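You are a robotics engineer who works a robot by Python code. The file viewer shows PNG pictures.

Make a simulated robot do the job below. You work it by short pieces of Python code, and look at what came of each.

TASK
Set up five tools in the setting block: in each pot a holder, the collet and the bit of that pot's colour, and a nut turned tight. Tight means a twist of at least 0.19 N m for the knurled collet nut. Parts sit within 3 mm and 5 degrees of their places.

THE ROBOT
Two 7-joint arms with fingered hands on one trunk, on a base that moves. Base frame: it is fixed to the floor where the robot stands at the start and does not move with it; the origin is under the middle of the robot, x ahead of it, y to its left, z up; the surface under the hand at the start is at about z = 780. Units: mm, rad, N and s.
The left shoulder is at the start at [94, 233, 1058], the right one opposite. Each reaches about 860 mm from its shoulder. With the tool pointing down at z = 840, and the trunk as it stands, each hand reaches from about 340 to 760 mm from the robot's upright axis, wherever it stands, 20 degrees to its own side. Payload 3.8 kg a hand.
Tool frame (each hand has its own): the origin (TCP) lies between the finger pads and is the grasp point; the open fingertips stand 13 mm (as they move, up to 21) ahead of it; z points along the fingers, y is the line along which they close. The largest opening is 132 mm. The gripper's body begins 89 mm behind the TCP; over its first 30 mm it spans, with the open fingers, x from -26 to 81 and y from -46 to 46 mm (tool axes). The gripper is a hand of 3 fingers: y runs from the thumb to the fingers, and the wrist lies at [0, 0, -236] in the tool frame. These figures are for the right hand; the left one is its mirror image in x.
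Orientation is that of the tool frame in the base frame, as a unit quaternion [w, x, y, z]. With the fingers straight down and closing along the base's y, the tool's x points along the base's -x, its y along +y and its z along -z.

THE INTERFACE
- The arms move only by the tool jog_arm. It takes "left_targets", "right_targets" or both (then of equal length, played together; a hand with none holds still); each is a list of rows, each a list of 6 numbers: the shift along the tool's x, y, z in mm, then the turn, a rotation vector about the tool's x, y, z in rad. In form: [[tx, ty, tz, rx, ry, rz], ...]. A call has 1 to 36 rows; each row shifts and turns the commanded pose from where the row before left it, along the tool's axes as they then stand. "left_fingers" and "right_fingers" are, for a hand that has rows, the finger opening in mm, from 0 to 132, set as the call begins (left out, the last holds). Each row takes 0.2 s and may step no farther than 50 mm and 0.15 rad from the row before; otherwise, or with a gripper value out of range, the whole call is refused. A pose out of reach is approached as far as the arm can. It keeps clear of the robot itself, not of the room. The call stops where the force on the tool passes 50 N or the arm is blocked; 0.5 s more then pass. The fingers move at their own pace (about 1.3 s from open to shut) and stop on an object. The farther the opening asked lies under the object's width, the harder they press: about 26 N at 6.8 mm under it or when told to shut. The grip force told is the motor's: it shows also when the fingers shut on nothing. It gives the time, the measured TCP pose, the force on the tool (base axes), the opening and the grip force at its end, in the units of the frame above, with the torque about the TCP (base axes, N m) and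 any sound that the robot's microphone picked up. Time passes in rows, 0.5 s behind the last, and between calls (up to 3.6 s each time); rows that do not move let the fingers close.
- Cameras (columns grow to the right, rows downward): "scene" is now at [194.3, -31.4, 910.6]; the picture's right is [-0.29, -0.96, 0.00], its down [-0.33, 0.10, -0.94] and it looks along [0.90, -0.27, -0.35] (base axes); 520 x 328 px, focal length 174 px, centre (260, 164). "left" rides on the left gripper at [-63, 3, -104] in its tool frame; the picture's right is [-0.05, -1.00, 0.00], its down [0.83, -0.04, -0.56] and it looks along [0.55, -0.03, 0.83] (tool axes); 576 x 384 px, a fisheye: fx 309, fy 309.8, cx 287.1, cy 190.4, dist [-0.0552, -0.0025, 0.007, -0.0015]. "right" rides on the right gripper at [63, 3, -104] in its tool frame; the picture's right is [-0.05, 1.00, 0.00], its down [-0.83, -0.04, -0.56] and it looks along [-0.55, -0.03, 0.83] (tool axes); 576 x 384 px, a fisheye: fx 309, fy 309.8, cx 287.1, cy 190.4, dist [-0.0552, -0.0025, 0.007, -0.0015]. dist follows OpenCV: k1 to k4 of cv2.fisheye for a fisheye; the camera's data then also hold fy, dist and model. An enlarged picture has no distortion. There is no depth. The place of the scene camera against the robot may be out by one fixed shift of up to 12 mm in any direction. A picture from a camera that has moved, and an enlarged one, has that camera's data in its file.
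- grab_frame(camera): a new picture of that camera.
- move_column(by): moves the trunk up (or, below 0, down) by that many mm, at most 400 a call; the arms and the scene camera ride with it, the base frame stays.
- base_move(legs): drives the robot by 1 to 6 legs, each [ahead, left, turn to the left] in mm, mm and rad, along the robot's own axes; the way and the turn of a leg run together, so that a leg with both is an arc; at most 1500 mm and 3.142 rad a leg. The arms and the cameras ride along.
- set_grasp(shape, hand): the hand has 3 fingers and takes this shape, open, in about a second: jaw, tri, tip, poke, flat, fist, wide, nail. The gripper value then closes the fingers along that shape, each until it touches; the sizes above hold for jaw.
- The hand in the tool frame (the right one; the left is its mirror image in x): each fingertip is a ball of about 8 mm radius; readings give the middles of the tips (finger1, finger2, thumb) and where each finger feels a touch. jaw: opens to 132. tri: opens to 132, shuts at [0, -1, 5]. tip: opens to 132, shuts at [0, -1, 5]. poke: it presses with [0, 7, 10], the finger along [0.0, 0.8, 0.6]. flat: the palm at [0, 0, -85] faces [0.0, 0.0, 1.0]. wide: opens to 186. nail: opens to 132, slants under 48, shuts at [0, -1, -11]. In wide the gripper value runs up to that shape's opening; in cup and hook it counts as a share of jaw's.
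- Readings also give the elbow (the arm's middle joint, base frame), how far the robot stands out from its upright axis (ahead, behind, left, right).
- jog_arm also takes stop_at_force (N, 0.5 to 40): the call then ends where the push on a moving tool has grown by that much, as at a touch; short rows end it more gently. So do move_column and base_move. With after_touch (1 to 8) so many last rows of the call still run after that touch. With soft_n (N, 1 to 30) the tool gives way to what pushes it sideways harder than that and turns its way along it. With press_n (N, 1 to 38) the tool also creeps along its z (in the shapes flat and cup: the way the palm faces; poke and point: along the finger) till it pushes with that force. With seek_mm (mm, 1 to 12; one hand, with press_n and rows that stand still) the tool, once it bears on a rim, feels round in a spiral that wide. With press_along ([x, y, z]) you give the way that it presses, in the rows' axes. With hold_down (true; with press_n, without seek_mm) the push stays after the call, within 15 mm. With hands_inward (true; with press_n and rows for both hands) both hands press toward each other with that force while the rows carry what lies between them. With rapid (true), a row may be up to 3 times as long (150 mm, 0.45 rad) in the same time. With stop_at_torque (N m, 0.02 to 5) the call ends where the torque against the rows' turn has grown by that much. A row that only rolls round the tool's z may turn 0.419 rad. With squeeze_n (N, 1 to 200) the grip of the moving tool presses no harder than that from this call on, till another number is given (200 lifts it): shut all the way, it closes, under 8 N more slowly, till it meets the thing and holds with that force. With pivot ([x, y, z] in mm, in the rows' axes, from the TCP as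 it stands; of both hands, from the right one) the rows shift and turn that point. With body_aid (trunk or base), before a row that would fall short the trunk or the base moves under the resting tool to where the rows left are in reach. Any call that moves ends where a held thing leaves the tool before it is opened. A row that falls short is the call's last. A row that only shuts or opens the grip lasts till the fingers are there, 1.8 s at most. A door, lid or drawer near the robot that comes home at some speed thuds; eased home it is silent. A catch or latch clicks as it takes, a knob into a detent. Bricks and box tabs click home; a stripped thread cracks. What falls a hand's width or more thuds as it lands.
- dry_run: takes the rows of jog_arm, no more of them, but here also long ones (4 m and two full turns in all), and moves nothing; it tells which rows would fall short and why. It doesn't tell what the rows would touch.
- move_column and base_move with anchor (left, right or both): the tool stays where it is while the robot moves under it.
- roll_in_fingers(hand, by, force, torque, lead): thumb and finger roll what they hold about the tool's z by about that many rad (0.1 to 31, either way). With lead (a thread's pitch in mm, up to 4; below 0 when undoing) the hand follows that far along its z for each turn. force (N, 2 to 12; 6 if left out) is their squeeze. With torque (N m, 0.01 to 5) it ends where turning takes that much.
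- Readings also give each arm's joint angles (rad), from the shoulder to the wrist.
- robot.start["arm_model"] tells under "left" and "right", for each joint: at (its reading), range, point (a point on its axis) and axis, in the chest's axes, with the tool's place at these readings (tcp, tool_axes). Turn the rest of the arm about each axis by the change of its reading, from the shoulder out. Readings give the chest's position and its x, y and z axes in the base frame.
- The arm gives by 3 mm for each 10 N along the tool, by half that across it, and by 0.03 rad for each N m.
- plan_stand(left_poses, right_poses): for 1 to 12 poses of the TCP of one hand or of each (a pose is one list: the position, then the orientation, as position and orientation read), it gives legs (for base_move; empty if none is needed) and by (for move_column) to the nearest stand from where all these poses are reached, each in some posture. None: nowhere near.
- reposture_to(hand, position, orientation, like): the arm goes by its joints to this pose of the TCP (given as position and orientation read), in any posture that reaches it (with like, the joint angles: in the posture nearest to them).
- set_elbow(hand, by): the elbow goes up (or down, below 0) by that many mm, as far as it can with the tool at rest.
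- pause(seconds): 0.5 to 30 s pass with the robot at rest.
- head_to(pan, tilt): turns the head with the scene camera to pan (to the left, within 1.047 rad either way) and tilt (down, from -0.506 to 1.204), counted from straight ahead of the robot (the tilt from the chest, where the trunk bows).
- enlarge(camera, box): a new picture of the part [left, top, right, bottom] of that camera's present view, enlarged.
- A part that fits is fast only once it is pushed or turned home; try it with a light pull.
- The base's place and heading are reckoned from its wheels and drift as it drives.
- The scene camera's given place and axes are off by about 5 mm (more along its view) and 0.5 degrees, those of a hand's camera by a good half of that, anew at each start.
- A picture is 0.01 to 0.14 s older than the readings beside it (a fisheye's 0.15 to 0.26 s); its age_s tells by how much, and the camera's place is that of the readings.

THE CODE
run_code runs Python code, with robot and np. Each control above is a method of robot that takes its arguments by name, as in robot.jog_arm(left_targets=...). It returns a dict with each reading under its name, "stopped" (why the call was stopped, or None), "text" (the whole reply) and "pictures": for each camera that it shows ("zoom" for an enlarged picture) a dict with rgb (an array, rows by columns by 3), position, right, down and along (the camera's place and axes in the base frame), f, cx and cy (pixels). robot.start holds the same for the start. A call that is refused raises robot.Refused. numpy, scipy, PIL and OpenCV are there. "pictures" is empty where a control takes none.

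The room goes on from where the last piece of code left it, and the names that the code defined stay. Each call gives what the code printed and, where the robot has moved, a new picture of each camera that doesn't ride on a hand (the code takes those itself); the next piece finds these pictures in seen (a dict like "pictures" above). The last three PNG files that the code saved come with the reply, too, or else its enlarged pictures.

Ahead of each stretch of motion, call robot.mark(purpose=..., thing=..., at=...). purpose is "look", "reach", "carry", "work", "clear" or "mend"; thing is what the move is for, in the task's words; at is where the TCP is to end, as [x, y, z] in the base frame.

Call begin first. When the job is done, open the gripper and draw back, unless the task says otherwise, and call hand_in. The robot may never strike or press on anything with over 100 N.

Request:
begin()

```text
The code runs in /workdir/runs/start0.
time_s: 0.0
left_position: [437.1, 37.6, 1024.3]
left_orientation: [0.0, 0.0, 1.0, 0.0]
left_contact_force: [0.2, 0.4, -0.8]
left_moment: [-0.01, -0.02, -0.03]
left_grip_width: 132.0
left_finger_force: 0.0
left_shape: jaw
left_fingertips: [[-12.6, 74.1, 5.4], [12.0, 74.7, 5.6], [0.2, -74.7, 3.9]]
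left_joint angles: [2.182, 0.799, -0.911, 1.745, -1.274, 1.983, -0.037]
left_elbow: [399.9, 306.9, 1133.4]
right_position: [317.2, -195.3, 1136.6]
right_orientation: [0.0, 0.0, 1.0, 0.0]
right_contact_force: [-0.3, 0.5, -0.2]
right_moment: [0.01, 0.03, -0.01]
right_grip_width: 131.7
right_finger_force: 0.0
right_shape: jaw
right_fingertips: [[12.9, 74.2, 4.5], [-11.5, 73.6, 4.8], [-0.1, -75.9, 4.3]]
right_joint angles: [0.553, 2.56, 0.665, 1.868, -0.463, 1.695, 2.44]
right_elbow: [117.0, -410.6, 1312.0]
trunk travel left (down, up): [-350.0, 132.0]
robot x, y, heading: [2.4, -0.5, -0.001]
stands out: [525.0, 280.0, 374.0, 487.0]
chest position: [48.0, -0.0, 1048.7]
chest axes: [[0.874, 0.0, -0.4859], [0.0, 1.0, 0.0], [0.4859, 0.0, 0.874]]
head pan, tilt: [-0.297, 0.356]
at 0 s; pictures: scene
```

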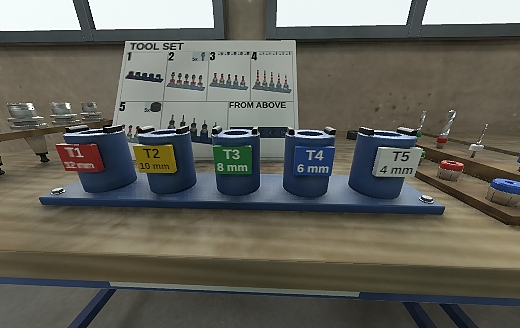

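```python
import numpy as np, cv2, json
from PIL import Image
print(robot.start.keys())
for k,v in robot.start.items():
    if k not in('pictures','text'): print(k, v)
print({k:{kk:vv for kk,vv in v.items() if kk!='rgb'} for k,v in robot.start['pictures'].items()})
def save(p,name,s=1):
    im=Image.fromarray(p['rgb'] if isinstance(p,dict) else p)
    if s!=1: im=im.resize((int(im.width*s),int(im.height*s)),Image.LANCZOS)
    im.save(name)
L=robot.grab_frame(camera='left'); R=robot.grab_frame(camera='right')
print(L['text']); print(L['pictures'].keys())
save(L['pictures']['left'],'l.png',2); save(R['pictures']['right'],'r.png',2)
Z=robot.enlarge(camera='scene',box=[105,30,305,165])
print({kk:vv for kk,vv in Z['pictures']['zoom'].items() if kk!='rgb'}, Z['pictures']['zoom']['rgb'].shape)
save(Z['pictures']['zoom'],'z.png')
```

```text
dict_keys(['stopped', 'text', 'time_s', 'left_position', 'left_orientation', 'left_contact_force', 'left_moment', 'left_grip_width', 'left_finger_force', 'left_shape', 'left_fingertips', 'left_joint angles', 'left_elbow', 'right_position', 'right_orientation', 'right_contact_force', 'right_moment', 'right_grip_width', 'right_finger_force', 'right_shape', 'right_fingertips', 'right_joint angles', 'right_elbow', 'trunk travel left (down, up)', 'robot x, y, heading', 'stands out', 'chest position', 'chest axes', 'head pan, tilt', 'pictures', 'arm_model'])
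stopped None
time_s 0.0
left_position [437.1, 37.6, 1024.3]
left_orientation [0.0, 0.0, 1.0, 0.0]
left_contact_force [0.2, 0.4, -0.8]
left_moment [-0.01, -0.02, -0.03]
left_grip_width 132.0
left_finger_force 0.0
left_shape jaw
left_fingertips [[-12.6, 74.1, 5.4], [12.0, 74.7, 5.6], [0.2, -74.7, 3.9]]
left_joint angles [2.182, 0.799, -0.911, 1.745, -1.274, 1.983, -0.037]
left_elbow [399.9, 306.9, 1133.4]
right_position [317.2, -195.3, 1136.6]
right_orientation [0.0, 0.0, 1.0, 0.0]
right_contact_force [-0.3, 0.5, -0.2]
right_moment [0.01, 0.03, -0.01]
right_grip_width 131.7
right_finger_force 0.0
right_shape jaw
right_fingertips [[12.9, 74.2, 4.5], [-11.5, 73.6, 4.8], [-0.1, -75.9, 4.3]]
right_joint angles [0.553, 2.56, 0.665, 1.868, -0.463, 1.695, 2.44]
right_elbow [117.0, -410.6, 1312.0]
trunk travel left (down, up) [-350.0, 132.0]
robot x, y, heading [2.4, -0.5, -0.001]
stands out [525.0, 280.0, 374.0, 487.0]
chest position [48.0, -0.0, 1048.7]
chest axes [[0.874, 0.0, -0.4859], [0.0, 1.0, 0.0], [0.4859, 0.0, 0.874]]
head pan, tilt [-0.297, 0.356]
arm_model {'left': {'at': [2.18166, 0.79849, -0.91089, 1.74463, -1.27392, 1.98339, -0.03595], 'range': [[-1.15192, 2.96706], [-0.40143, 2.56563], [-2.56563, 2.56563], [0.03491, 2.51327], [-2.86234, 2.86234], [-2.00713, 2.00713], [-3.00197, 3.00197]], 'point': [[20.0, 173.9, 0.0], [36.7, 233.4, 30.7], [106.3, 263.2, 90.9], [267.4, 306.8, 245.6], [272.4, 224.1, 301.1], [238.8, 38.9, 375.3], [265.5, 38.8, 327.3]], 'axis': [[0.0, -0.9553, -0.2955], [-0.5735, -0.2421, 0.7826], [-0.7195, -0.3079, -0.6225], [0.6932, -0.3728, -0.6169], [0.1659, 0.9154, -0.3667], [0.8735, 0.0361, 0.4855], [-0.4858, 0.0002, 0.8741]], 'slides': [False, False, False, False, False, False, False], 'tcp': [353.6, 38.8, 168.8], 'tool_axes': [[-0.8741, -0.0002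, -0.4858], [-0.0001, 1.0, -0.0002], [0.4858, -0.0002, -0.8741]]}, 'right': {'at': [0.55275, 2.55987, 0.66445, 1.86768, -0.46181, 1.69437, 2.44049], 'range': [[-1.15192, 2.96706], [-0.40143, 2.56563], [-2.56563, 2.56563], [0.03491, 2.51327], [-2.86234, 2.86234], [-2.00713, 2.00713], [-3.00197, 3.00197]], 'point': [[20.0, -173.9, 0.0], [30.7, -242.0, 2.9], [-1.6, -297.9, 75.0], [-64.5, -409.9, 262.8], [-22.7, -348.7, 329.5], [78.3, -195.2, 414.3], [105.1, -195.2, 366.2]], 'axis': [[0.0, -0.9553, 0.2955], [-0.8511, -0.1552, -0.5016], [-0.3339, -0.5774, 0.7451], [-0.8438, 0.5354, 0.0368], [0.4995, 0.7584, 0.4188], [-0.668, 0.645, -0.3713], [0.486, 0.0002, -0.874]], 'slides': [False, False, False, False, False, False, False], 'tcp': [193.2, -195.2, 207.7], 'tool_axes': [[-0.874, -0.0001, -0.486], [-0.0002, 1.0, 0.0001], [0.486, 0.0002, -0.874]]}}
{'scene': {'position': array([194.3, -31.4, 910.6]), 'right': array([-0.2916, -0.9565,  0.    ]), 'down': array([-0.3339,  0.1018, -0.9371]), 'along': array([ 0.8964, -0.2732, -0.349 ]), 'f': 174.3, 'cx': 260.0, 'cy': 164.0, 'age_s': 0.025}, 'right': {'position': array([ 252.6, -191.3, 1240.1]), 'right': array([0.0519, 0.9987, 0.0014]), 'down': array([ 0.8311, -0.0439,  0.5544]), 'along': array([ 0.5537, -0.0277, -0.8322]), 'f': 309.0, 'cx': 287.1, 'cy': 190.4, 'fy': 309.8, 'dist': array([-0.0552, -0.0025,  0.007 , -0.0015]), 'model': 'fisheye', 'age_s': 0.177}, 'left': {'position': array([ 499.5,   42.4, 1128.4]), 'right': array([ 5.220e-02, -9.986e-01, -8.000e-04]), 'down': array([-0.8308, -0.0439,  0.5548]), 'along': array([-0.5542, -0.0283, -0.8319]), 'f': 309.0, 'cx': 287.1, 'cy': 190.4, 'fy': 309.8, 'dist': array([-0.0552, -0.0025,  0.007 , -0.0015]), 'model': 'fisheye', 'age_s': 0.213}}
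taken
dict_keys(['left'])
{'position': array([194.3, -31.4, 910.6]), 'right': array([-0.2916, -0.9565,  0.    ]), 'down': array([-0.3339,  0.1018, -0.9371]), 'along': array([ 0.8964, -0.2732, -0.349 ]), 'f': 423.4, 'cx': 393.6, 'cy': 325.6, 'age_s': 0.025} (328, 520, 3)
at 0 s; pictures: l.png, r.png, z.png
```

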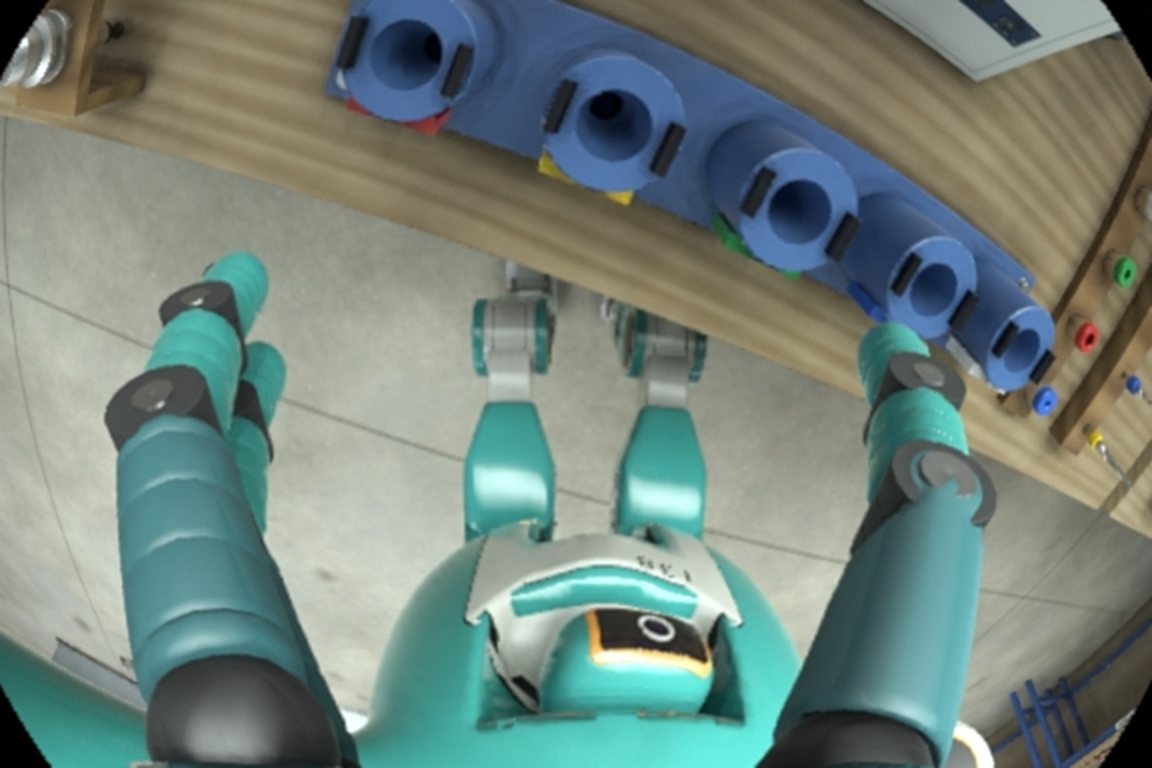

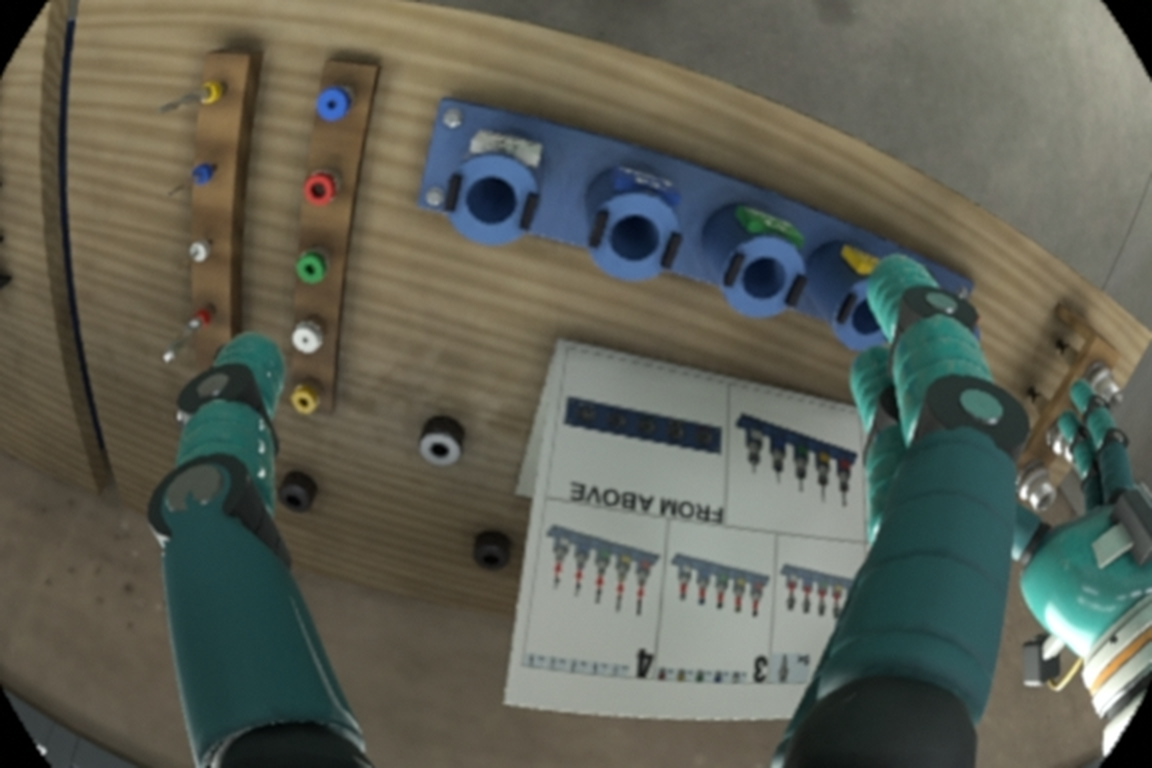

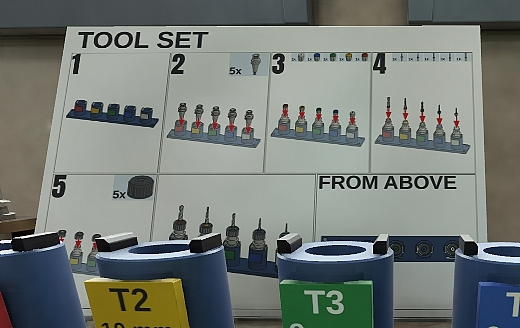

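```python
def zoom(cam,box):
    return robot.enlarge(camera=cam,box=list(map(float,box)))['pictures']['zoom']
def montage(ps,name,cols=2,s=1):
    ims=[p['rgb'] if isinstance(p,dict) else p for p in ps]
    h=max(i.shape[0] for i in ims); w=max(i.shape[1] for i in ims)
    rows=(len(ims)+cols-1)//cols
    M=np.zeros((rows*h,cols*w,3),np.uint8)
    for k,i in enumerate(ims):
        M[(k//cols)*h:(k//cols)*h+i.shape[0],(k%cols)*w:(k%cols)*w+i.shape[1]]=i
    save(M,name,s)
zs=[zoom('scene',b) for b in ([160,45,230,95],[205,45,275,95],[240,45,310,95],[110,92,180,142],[155,92,225,142],[220,92,300,142])]
montage(zs,'a.png',2,1.4)
zs=[zoom('scene',b) for b in ([0,85,110,165],[0,90,60,130],[410,95,520,215],[410,100,500,160])]
montage(zs,'b.png',2,1.4)
```

```text
at 0 s; pictures: a.png, b.png
```

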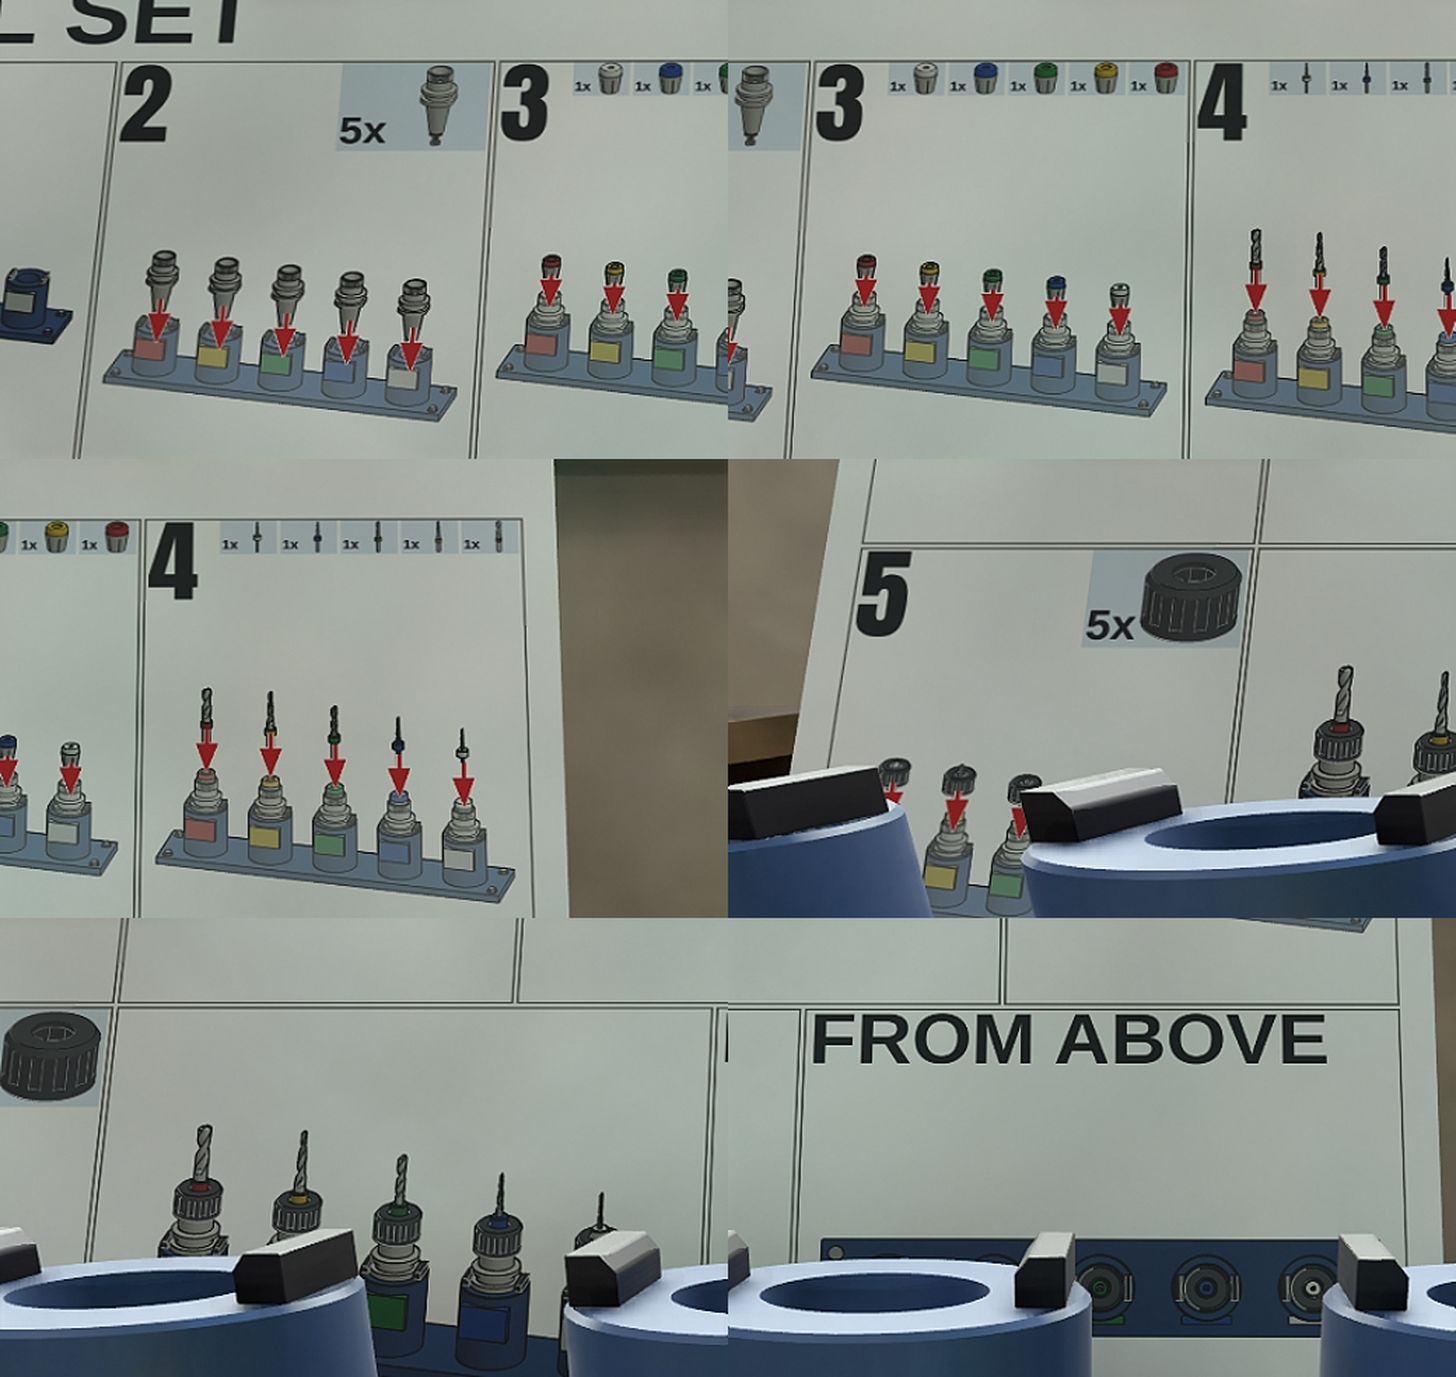

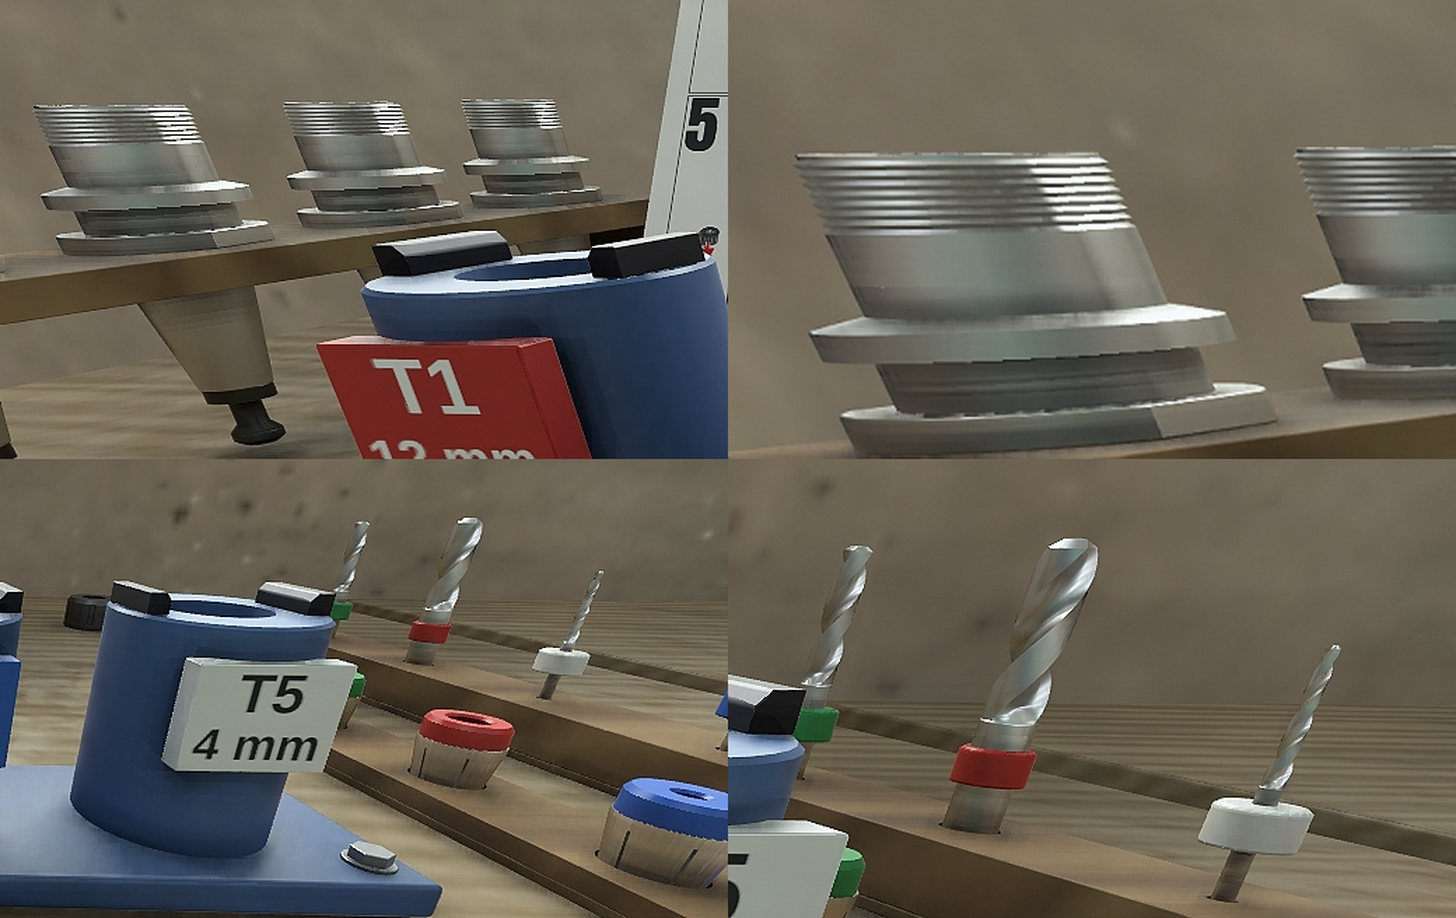

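```python
zs=[zoom('right',b) for b in ([70,15,220,115],[70,110,220,210],[120,180,270,290],[200,40,350,140],[320,80,470,180],[470,140,576,280])]
montage(zs,'a.png',2,1.2)
zs=[zoom('left',b) for b in ([0,0,120,80],[150,0,270,80],[250,15,370,95],[345,55,465,135],[420,110,540,200],[480,80,576,250])]
montage(zs,'b.png',2,1.2)
print([z['rgb'].shape for z in zs])
for z in zs: print({kk:vv for kk,vv in z.items() if kk!='rgb'})
```

```text
[(576, 576, 3), (576, 576, 3), (576, 576, 3), (576, 576, 3), (576, 576, 3), (576, 576, 3)]
{'position': array([ 499.5,   42.4, 1128.4]), 'right': array([ 5.220e-02, -9.986e-01, -8.000e-04]), 'down': array([-0.8308, -0.0439,  0.5548]), 'along': array([-0.5542, -0.0283, -0.8319]), 'f': 336.0, 'cx': 720.3, 'cy': 720.3, 'age_s': 0.213}
{'position': array([ 499.5,   42.4, 1128.4]), 'right': array([ 5.220e-02, -9.986e-01, -8.000e-04]), 'down': array([-0.8308, -0.0439,  0.5548]), 'along': array([-0.5542, -0.0283, -0.8319]), 'f': 1096.3, 'cx': 639.9, 'cy': 937.0, 'age_s': 0.213}
{'position': array([ 499.5,   42.4, 1128.4]), 'right': array([ 5.220e-02, -9.986e-01, -8.000e-04]), 'down': array([-0.8308, -0.0439,  0.5548]), 'along': array([-0.5542, -0.0283, -0.8319]), 'f': 1256.6, 'cx': 174.4, 'cy': 912.6, 'age_s': 0.213}
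{'position': array([ 499.5,   42.4, 1128.4]), 'right': array([ 5.220e-02, -9.986e-01, -8.000e-04]), 'down': array([-0.8308, -0.0439,  0.5548]), 'along': array([-0.5542, -0.0283, -0.8319]), 'f': 1061.1, 'cx': -204.5, 'cy': 681.3, 'age_s': 0.213}
{'position': array([ 499.5,   42.4, 1128.4]), 'right': array([ 5.220e-02, -9.986e-01, -8.000e-04]), 'down': array([-0.8308, -0.0439,  0.5548]), 'along': array([-0.5542, -0.0283, -0.8319]), 'f': 789.0, 'cx': -366.4, 'cy': 420.2, 'age_s': 0.213}
{'position': array([ 499.5,   42.4, 1128.4]), 'right': array([ 5.220e-02, -9.986e-01, -8.000e-04]), 'down': array([-0.8308, -0.0439,  0.5548]), 'along': array([-0.5542, -0.0283, -0.8319]), 'f': 601.3, 'cx': -439.7, 'cy': 383.7, 'age_s': 0.213}
at 0 s; pictures: none, as the robot has not moved
```

View /workdir/runs/start0/a.png

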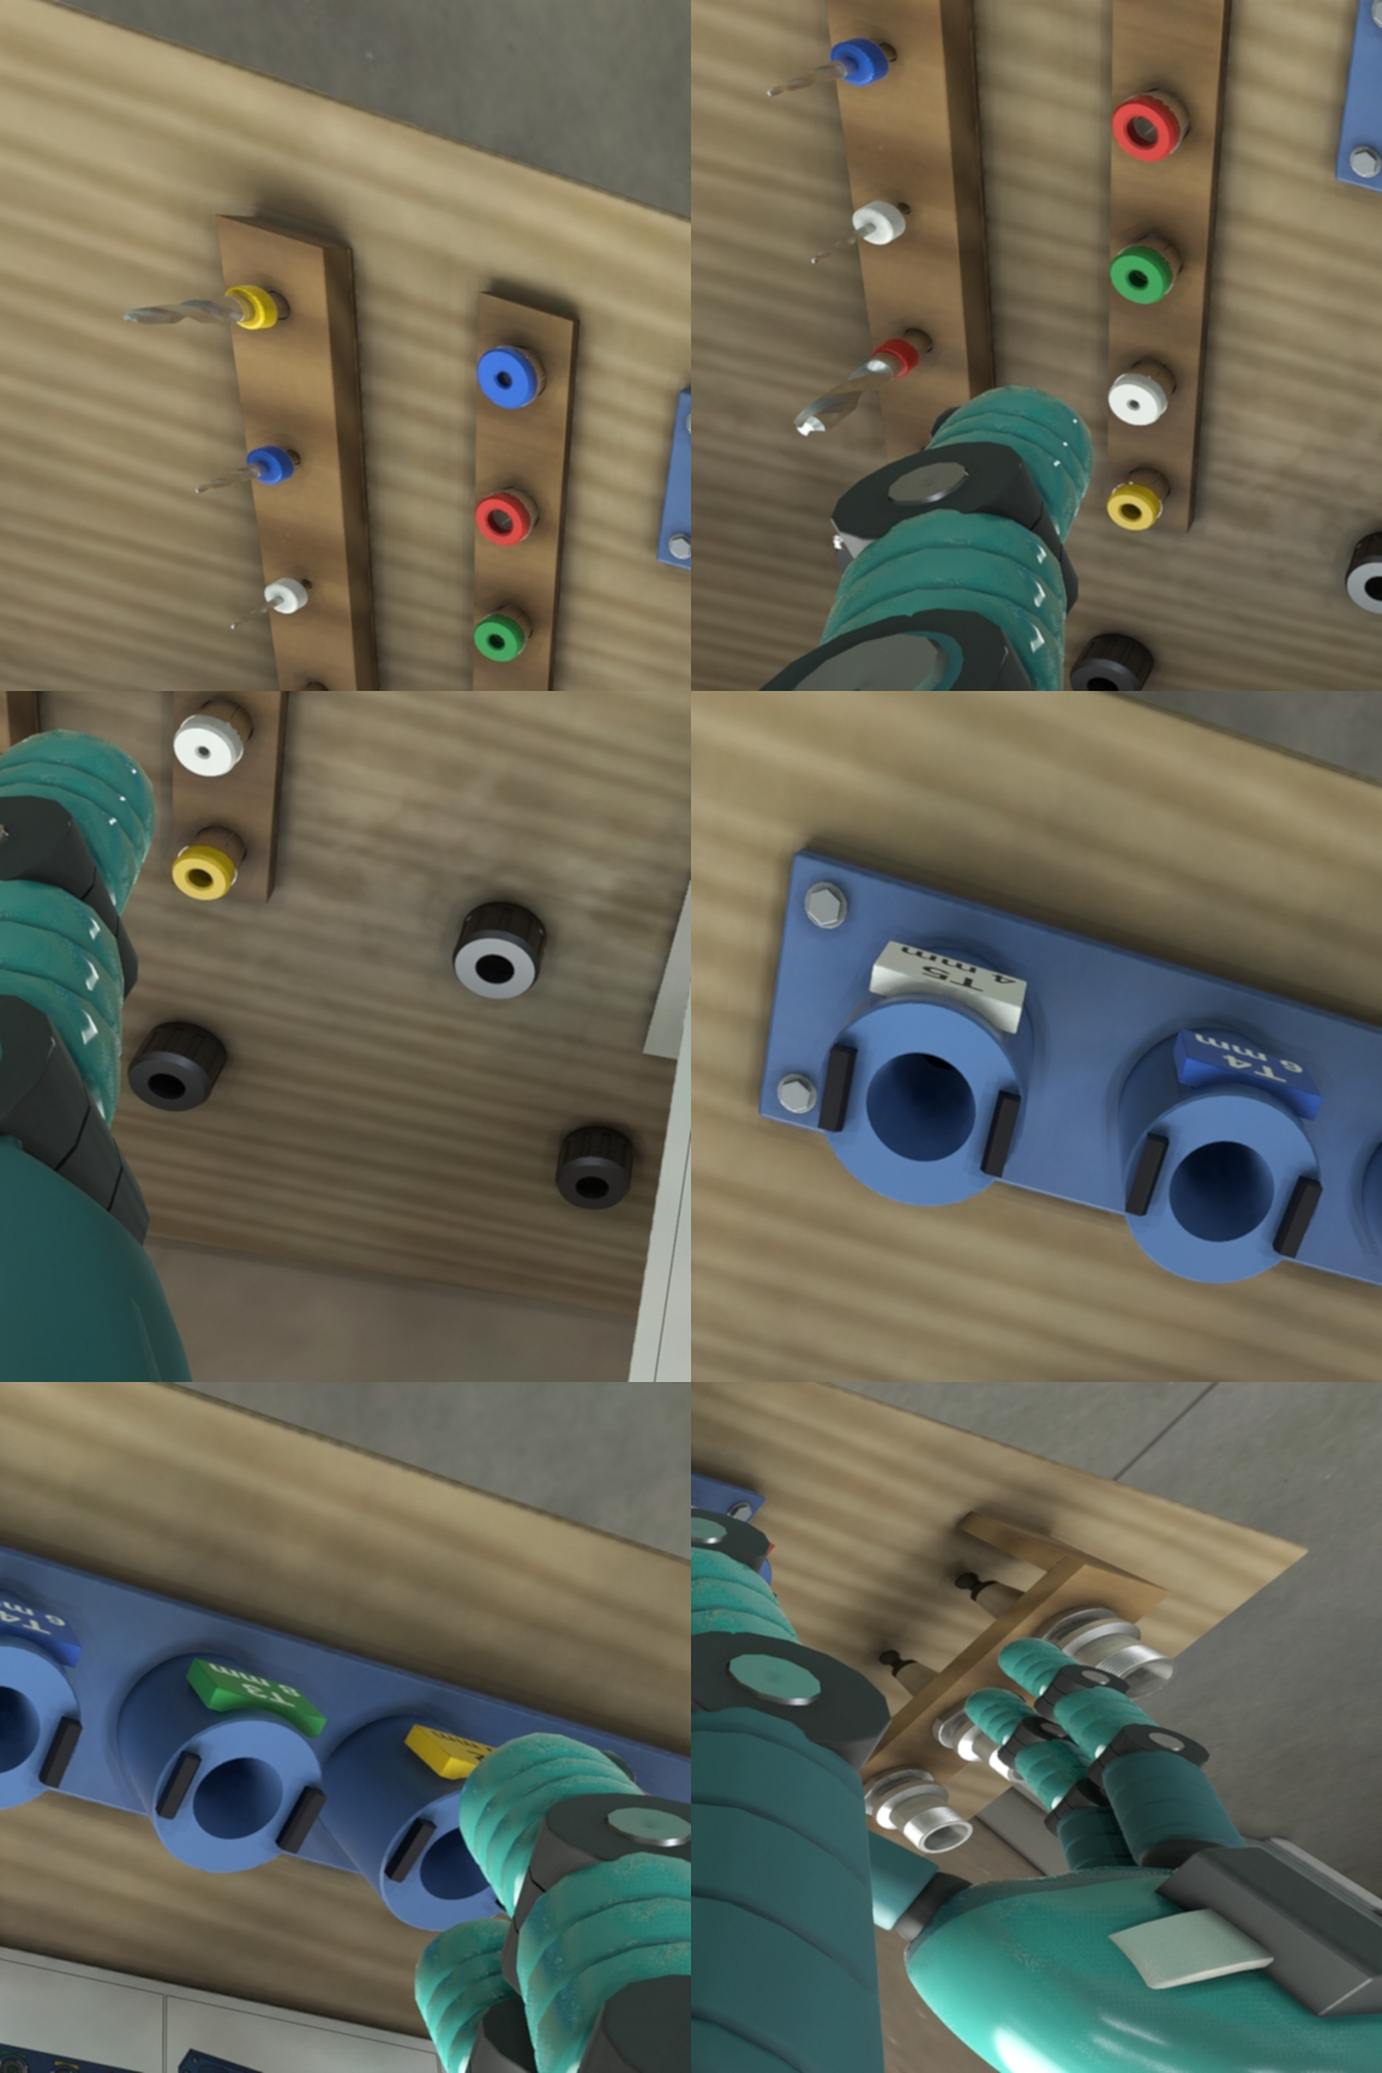

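View /workdir/runs/start0/b.png

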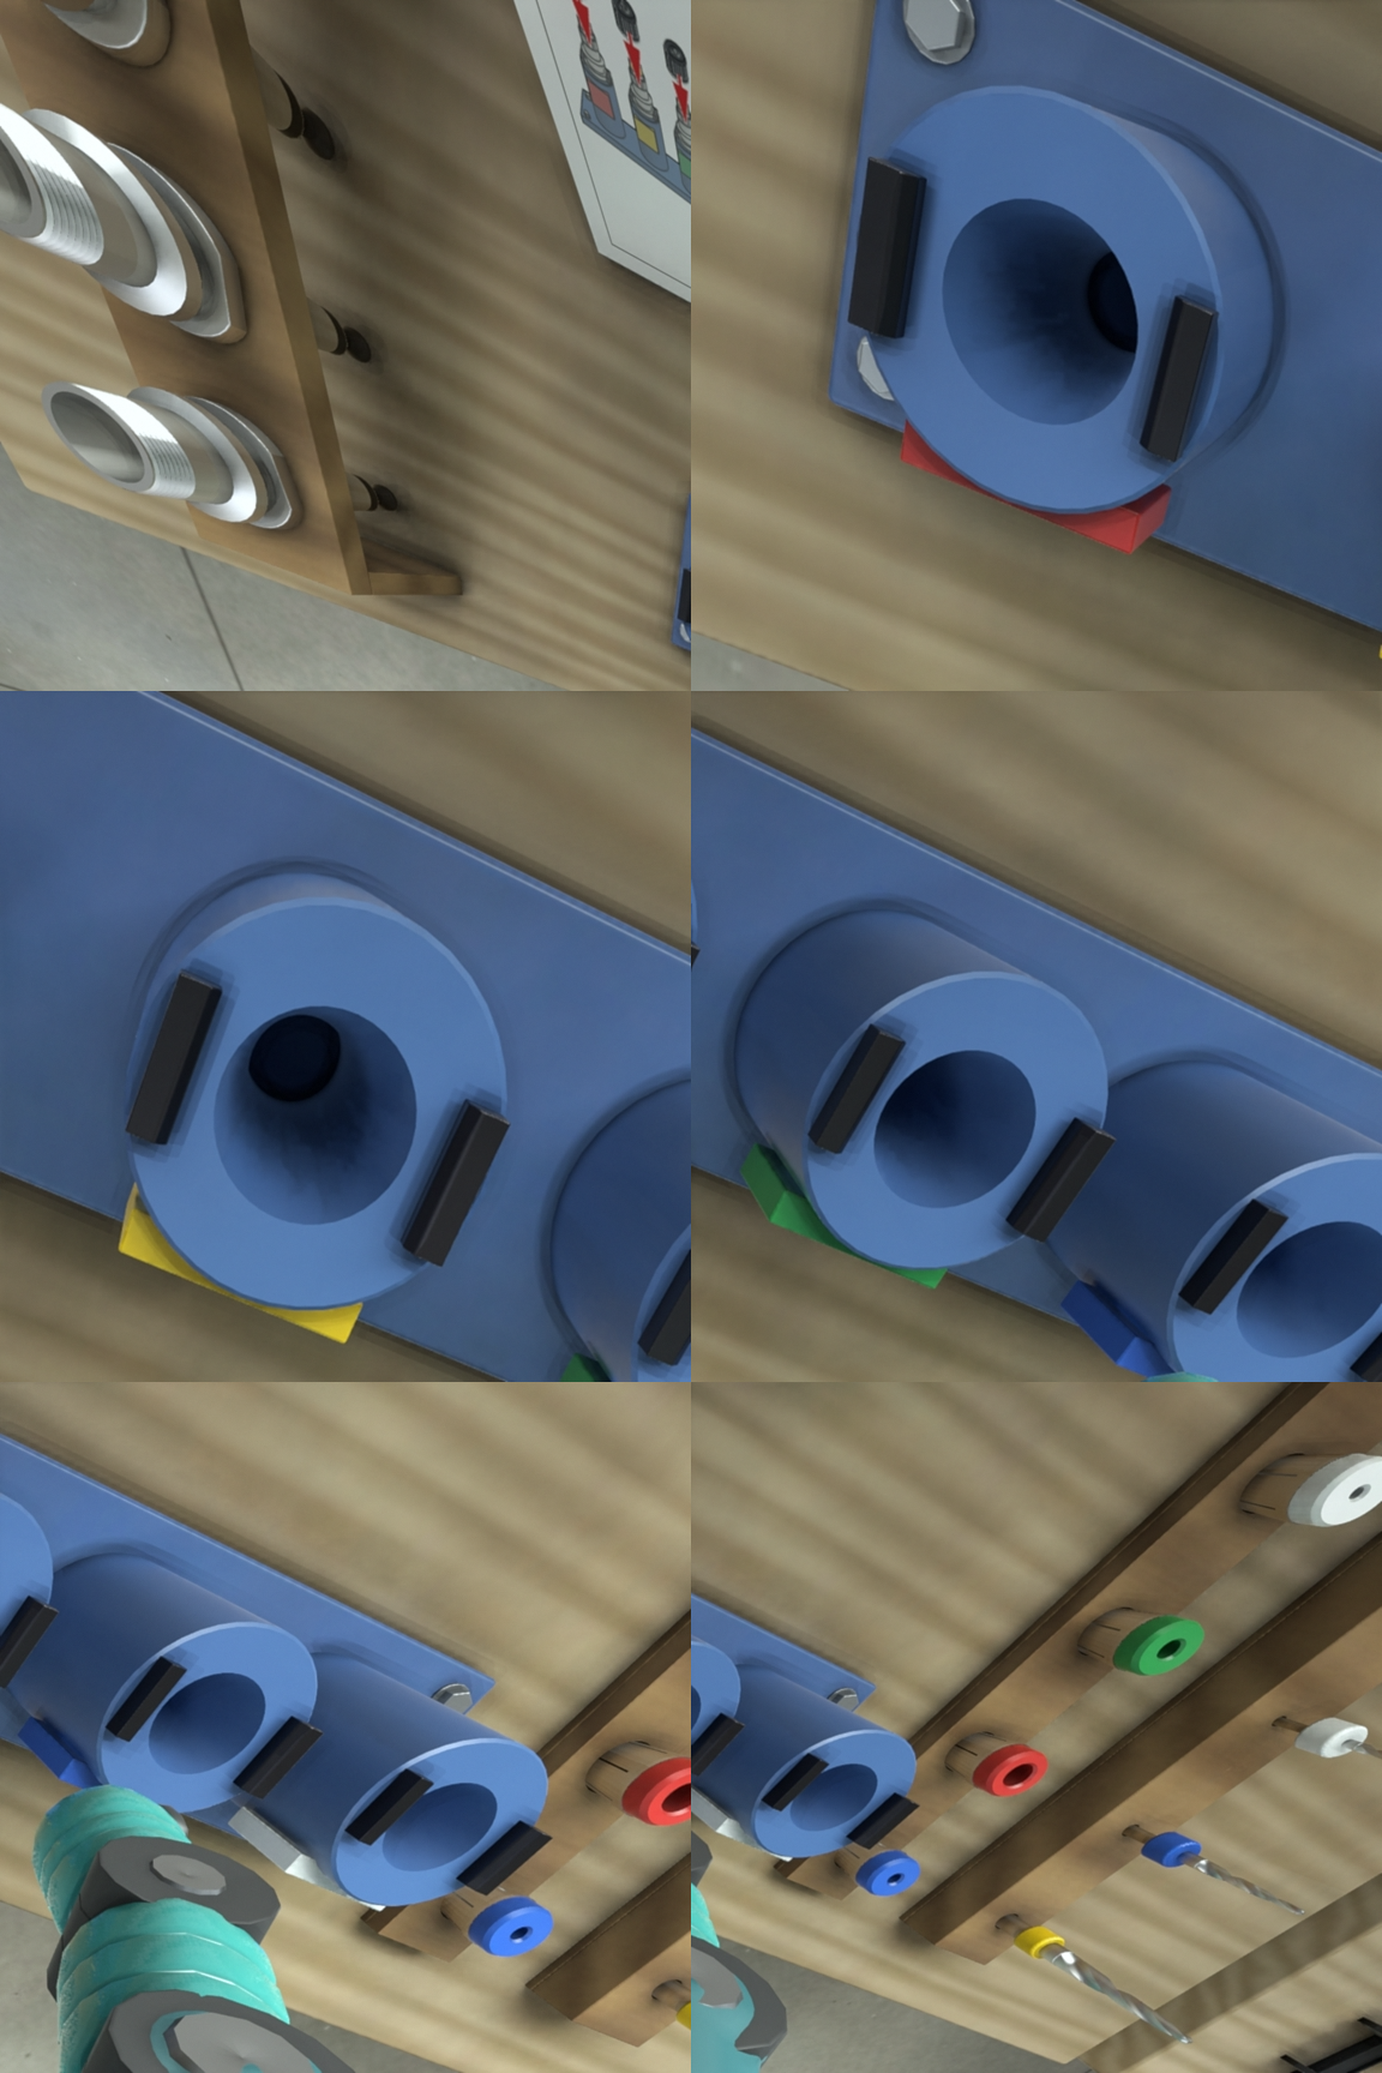

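```python
from scipy.spatial.transform import Rotation as Rot
from scipy.optimize import least_squares
import itertools
_cnt=itertools.count()
def nm(s='p'): return f'{s}{next(_cnt)}.png'
def axes(p): return np.array([p['right'],p['down'],p['along']],float)
def proj(p,X):
    X=np.asarray(X,float); c=(X-np.asarray(p['position']))@axes(p).T
    if p.get('model')=='fisheye':
        r=np.hypot(c[...,0],c[...,1]); th=np.arctan2(r,c[...,2]); k=p['dist']
        td=th*(1+k[0]*th**2+k[1]*th**4+k[2]*th**6+k[3]*th**8); s=td/np.maximum(r,1e-9)
        return np.stack([p['cx']+p['f']*c[...,0]*s,p['cy']+p['fy']*c[...,1]*s],-1)
    return np.stack([p['cx']+p['f']*c[...,0]/c[...,2],p['cy']+p['f']*c[...,1]/c[...,2]],-1)
def ray(p,uv):
    uv=np.asarray(uv,float)
    if p.get('model')=='fisheye':
        x=(uv[...,0]-p['cx'])/p['f']; y=(uv[...,1]-p['cy'])/p['fy']; td=np.hypot(x,y); th=td.copy(); k=p['dist']
        for _ in range(20): th=td/(1+k[0]*th**2+k[1]*th**4+k[2]*th**6+k[3]*th**8)
        s=np.sin(th)/np.maximum(td,1e-9); c=np.stack([x*s,y*s,np.cos(th)],-1)
    else:
        c=np.stack([(uv[...,0]-p['cx'])/p['f'],(uv[...,1]-p['cy'])/p['f'],np.ones(uv.shape[:-1])],-1)
    d=c@axes(p); return d/np.linalg.norm(d,axis=-1,keepdims=True)
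def onz(p,uv,z):
    d=ray(p,uv); o=np.asarray(p['position']); t=(z-o[2])/d[...,2]; return o+d*t[...,None]
def tri(obs):
    A=np.zeros((3,3)); b=np.zeros(3)
    for p,uv in obs:
        d=ray(p,uv); M=np.eye(3)-np.outer(d,d); A+=M; b+=M@np.asarray(p['position'])
    X=np.linalg.solve(A,b)
    return X,[float(np.linalg.norm(np.cross(X-p['position'],ray(p,uv)))) for p,uv in obs]
def grab(cam): return robot.grab_frame(camera=cam)['pictures'][cam]
def zat(cam,X,rad,full=None):
    p=full or grab(cam); X=np.asarray(X,float)
    pts=np.array([X+rad*np.array(s) for s in ([1,0,0],[-1,0,0],[0,1,0],[0,-1,0],[0,0,1],[0,0,-1])])
    uv=proj(p,pts); c=proj(p,X); h=max(np.abs(uv-c).max(),12)
    H,W=p['rgb'].shape[:2]
    b=[max(0,c[0]-h),max(0,c[1]-h),min(W,c[0]+h),min(H,c[1]+h)]
    return zoom(cam,b)
def ortho(p,C,half,res=0.2,grid=None):
    # top view at height C[2]; picture up = +x, left = +y
    n=int(2*half/res); a=(np.arange(n)-(n-1)/2)*res
    X=np.zeros((n,n,3)); X[...,0]=C[0]-a[:,None]; X[...,1]=C[1]-a[None,:]; X[...,2]=C[2]
    uv=(proj(p,X)-PIXOFF).astype(np.float32)
    im=cv2.remap(p['rgb'],uv[...,0],uv[...,1],cv2.INTER_CUBIC)
    return im,X
PIXOFF=0.5
Lf=grab('left'); Rf=grab('right'); Sf=grab('scene')
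# coarse triangulation
pts={'T3':[(Lf,(400,104.5)),(Rf,(382,138.5))],'T4':[(Lf,(466,144)),(Rf,(317,118))],'T5':[(Lf,(511,174)),(Rf,(245,99.5))],
'cblue':[(Lf,(522,201)),(Rf,(166,52))],'cred':[(Lf,(543.5,168.5)),(Rf,(159.5,94.5))],'cgreen':[(Lf,(563,135.5)),(Rf,(155,134))],
'byel':[(Lf,(548,219.5)),(Rf,(105,47))],'bblue':[(Lf,(567,192)),(Rf,(101.5,87))]}
for k,o in pts.items(): print(k,*tri(o))
for k,uv in {'T1':(204,27),'T2':(307,62)}.items(): print(k,onz(Lf,uv,866))
```

```text
T3 [424.76398999 -68.00955492 862.09147634] [0.48128919797700626, 0.48128919797708114]
T4 [ 392.94921451 -158.53414965  861.49238915] [0.9493183557309423, 0.9493183557309601]
T5 [ 362.26478972 -249.805891    861.93343661] [0.6513956351655293, 0.6513956351656233]
cblue [ 287.9678409  -366.69484038  810.01887772] [2.148704053531468, 2.148704053531438]
cred [ 353.05117639 -389.66716028  809.21181985] [1.3560395077983534, 1.3560395077982181]
cgreen [ 418.20295736 -412.85926845  809.34556597] [0.6013714082177982, 0.6013714082179672]
byel [ 255.73791219 -466.00789598  821.63123548] [1.234407854848065, 1.2344078548481363]
bblue [ 319.17445439 -487.82311536  821.50082237] [0.692478478144712, 0.6924784781447618]
T1 [486.1657159  112.16999316 866.        ]
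T2 [455.6426642   23.46313898 866.        ]
at 0 s; pictures: none, as the robot has not moved
```

```python
from scipy import ndimage as ndi
def edgefit(p,C,r0,dr=3,sign=None,chan=None,n=120,free_r=True,amask=None,draw=None):
    # fit a horizontal circle (height C[2]) to the edges in picture p
    C=np.array(C,float); img=p['rgb'].astype(float)
    g=img.mean(2) if chan is None else img@np.asarray(chan,float)
    g=ndi.gaussian_filter(g,0.8); r=r0
    for it in range(3):
        a=np.linspace(0,2*np.pi,n,endpoint=False)
        if amask is not None: a=a[amask(a)]
        rr=r+np.linspace(-dr,dr,61)/(1+it*0.7)
        X=np.stack([C[0]+np.cos(a)[:,None]*rr,C[1]+np.sin(a)[:,None]*rr,np.full((len(a),len(rr)),C[2])],-1)
        uv=proj(p,X)-PIXOFF; v=ndi.map_coordinates(g,[uv[...,1],uv[...,0]],order=1,mode='nearest')
        d=np.gradient(v,axis=1); d=np.abs(d) if sign is None else d*sign
        j=d.argmax(1); P=X[np.arange(len(a)),j,:2]; w=d.max(1); ok=w>0.25*np.median(w)
        P=P[ok]
        f=(lambda q:np.hypot(*(P-q[:2]).T)-q[2]) if free_r else (lambda q:np.r_[np.hypot(*(P-q[:2]).T)-r0,q[2]-r0])
        s=least_squares(f,[C[0],C[1],r],loss='cauchy',f_scale=0.2); C[:2]=s.x[:2]; r=s.x[2]
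    return C,r,float(np.median(np.abs(s.fun)))
pots0=[np.array([486.,113.5,862]),np.array([455.5,22.8,862]),np.array([424.7,-68,862]),np.array([393,-158.5,862]),np.array([362.3,-249.8,862])]
Z0={}; ims=[]
for cam,full in (('left',Lf),('right',Rf)):
    for i,C in enumerate(pots0):
        z=zat(cam,C,42,full); Z0[cam,i]=z
        im,_=ortho(z,C,42,0.3); ims.append(im)
        print(cam,i,*edgefit(z,C,16,3,sign=1))
montage(ims,nm(),5)
```

```text
left 0 [485.74427305 114.14361852 862.        ] 16.64112573575933 0.028996627567128286
left 1 [454.20083817  22.8655374  862.        ] 16.60812449725597 0.008575465842730168
left 2 [422.62846958 -68.36709079 862.        ] 16.572932179829362 0.03202703430162224
left 3 [ 391.05412861 -159.52247058  862.        ] 16.585681195636734 0.04025305096352838
left 4 [ 359.598216   -250.47858492  862.        ] 16.573648024845316 0.04411995594690765
right 0 [484.93732686 111.26264976 862.        ] 14.942845044086274 0.6806435508437829
right 1 [457.83591266  22.82079671 862.        ] 16.372000789806588 0.03787276424849395
right 2 [426.63166636 -67.61776403 862.        ] 16.460483867310188 0.0319228157213427
right 3 [ 395.41535048 -158.31578212  862.        ] 16.479647557391733 0.0399659807296775
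right 4 [ 364.13238171 -249.15136227  862.        ] 16.503546670087104 0.03878798838563924
at 0 s; pictures: p0.png
```

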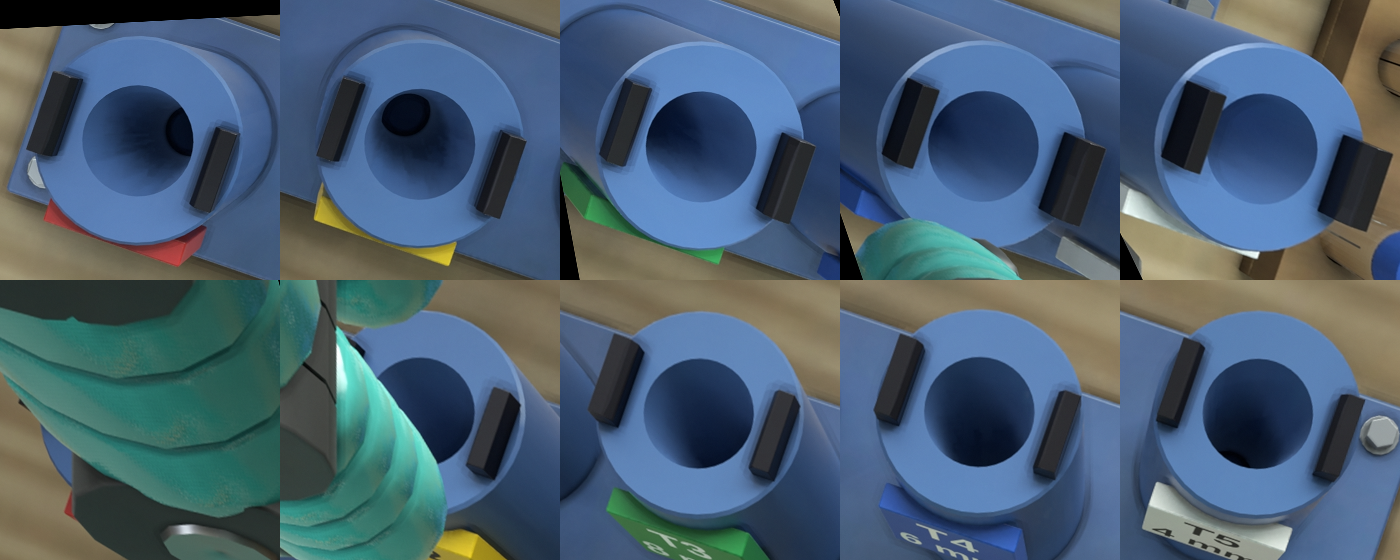

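```python
zl=zoom('left',[0,0,120,80]); zr=zoom('right',[490,165,576,265]); zs_=zoom('scene',[0,85,110,165])
def gridded(p,step=50,s=1):
    im=p['rgb'].copy() if isinstance(p,dict) else p.copy()
    if s!=1: im=cv2.resize(im,None,fx=s,fy=s,interpolation=cv2.INTER_CUBIC)
    H,W=im.shape[:2]
    for x in range(0,int(W/s),step):
        cv2.line(im,(int(x*s),0),(int(x*s),6),(255,255,0),1); cv2.putText(im,str(x),(int(x*s)+2,16),0,0.35,(255,255,0),1)
    for y in range(0,int(H/s),step):
        cv2.line(im,(0,int(y*s)),(6,int(y*s)),(255,255,0),1); cv2.putText(im,str(y),(8,int(y*s)+4),0,0.35,(255,255,0),1)
    return im
montage([gridded(zl),gridded(zr)],nm(),2)
for uv in [(220.5,223.5),(148.5,246),(245.5,275.5)]: print(onz(Rf,uv,803))
for uv in [(166,52),(159.5,94.5),(155,134),(153,169),(152,200)]: print(onz(Rf,uv,809.5))
print(tri([(zl,(80,365)),(Rf,(555,194))]))
for uv in [(80,106),(245,72),(363,70)]: print(ray(zs_,uv))
big,_=ortho(Rf,[600,-200,790],520,1.0); save(big,nm())
```

```text
[ 611.10693564 -334.4182542   803.        ]
[ 671.20971186 -511.96709268  803.        ]
[ 760.47227897 -307.85893775  803.        ]
[ 289.60824306 -368.52657601  809.5       ]
[ 354.08378016 -390.55948668  809.5       ]
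[ 418.68355063 -413.23723066  809.5       ]
[ 482.64277245 -434.55548963  809.5       ]
[ 547.16319117 -456.76349379  809.5       ]
(array([540.56251363, 380.9460597 , 871.01095951]), [6.255086845278937, 6.2550868452790365])
[ 0.80900144  0.58667157 -0.03651223]
[ 0.86289301  0.50524629 -0.01190966]
[ 0.89962968  0.43651373 -0.01105455]
at 0 s; pictures: p1.png, p2.png
```

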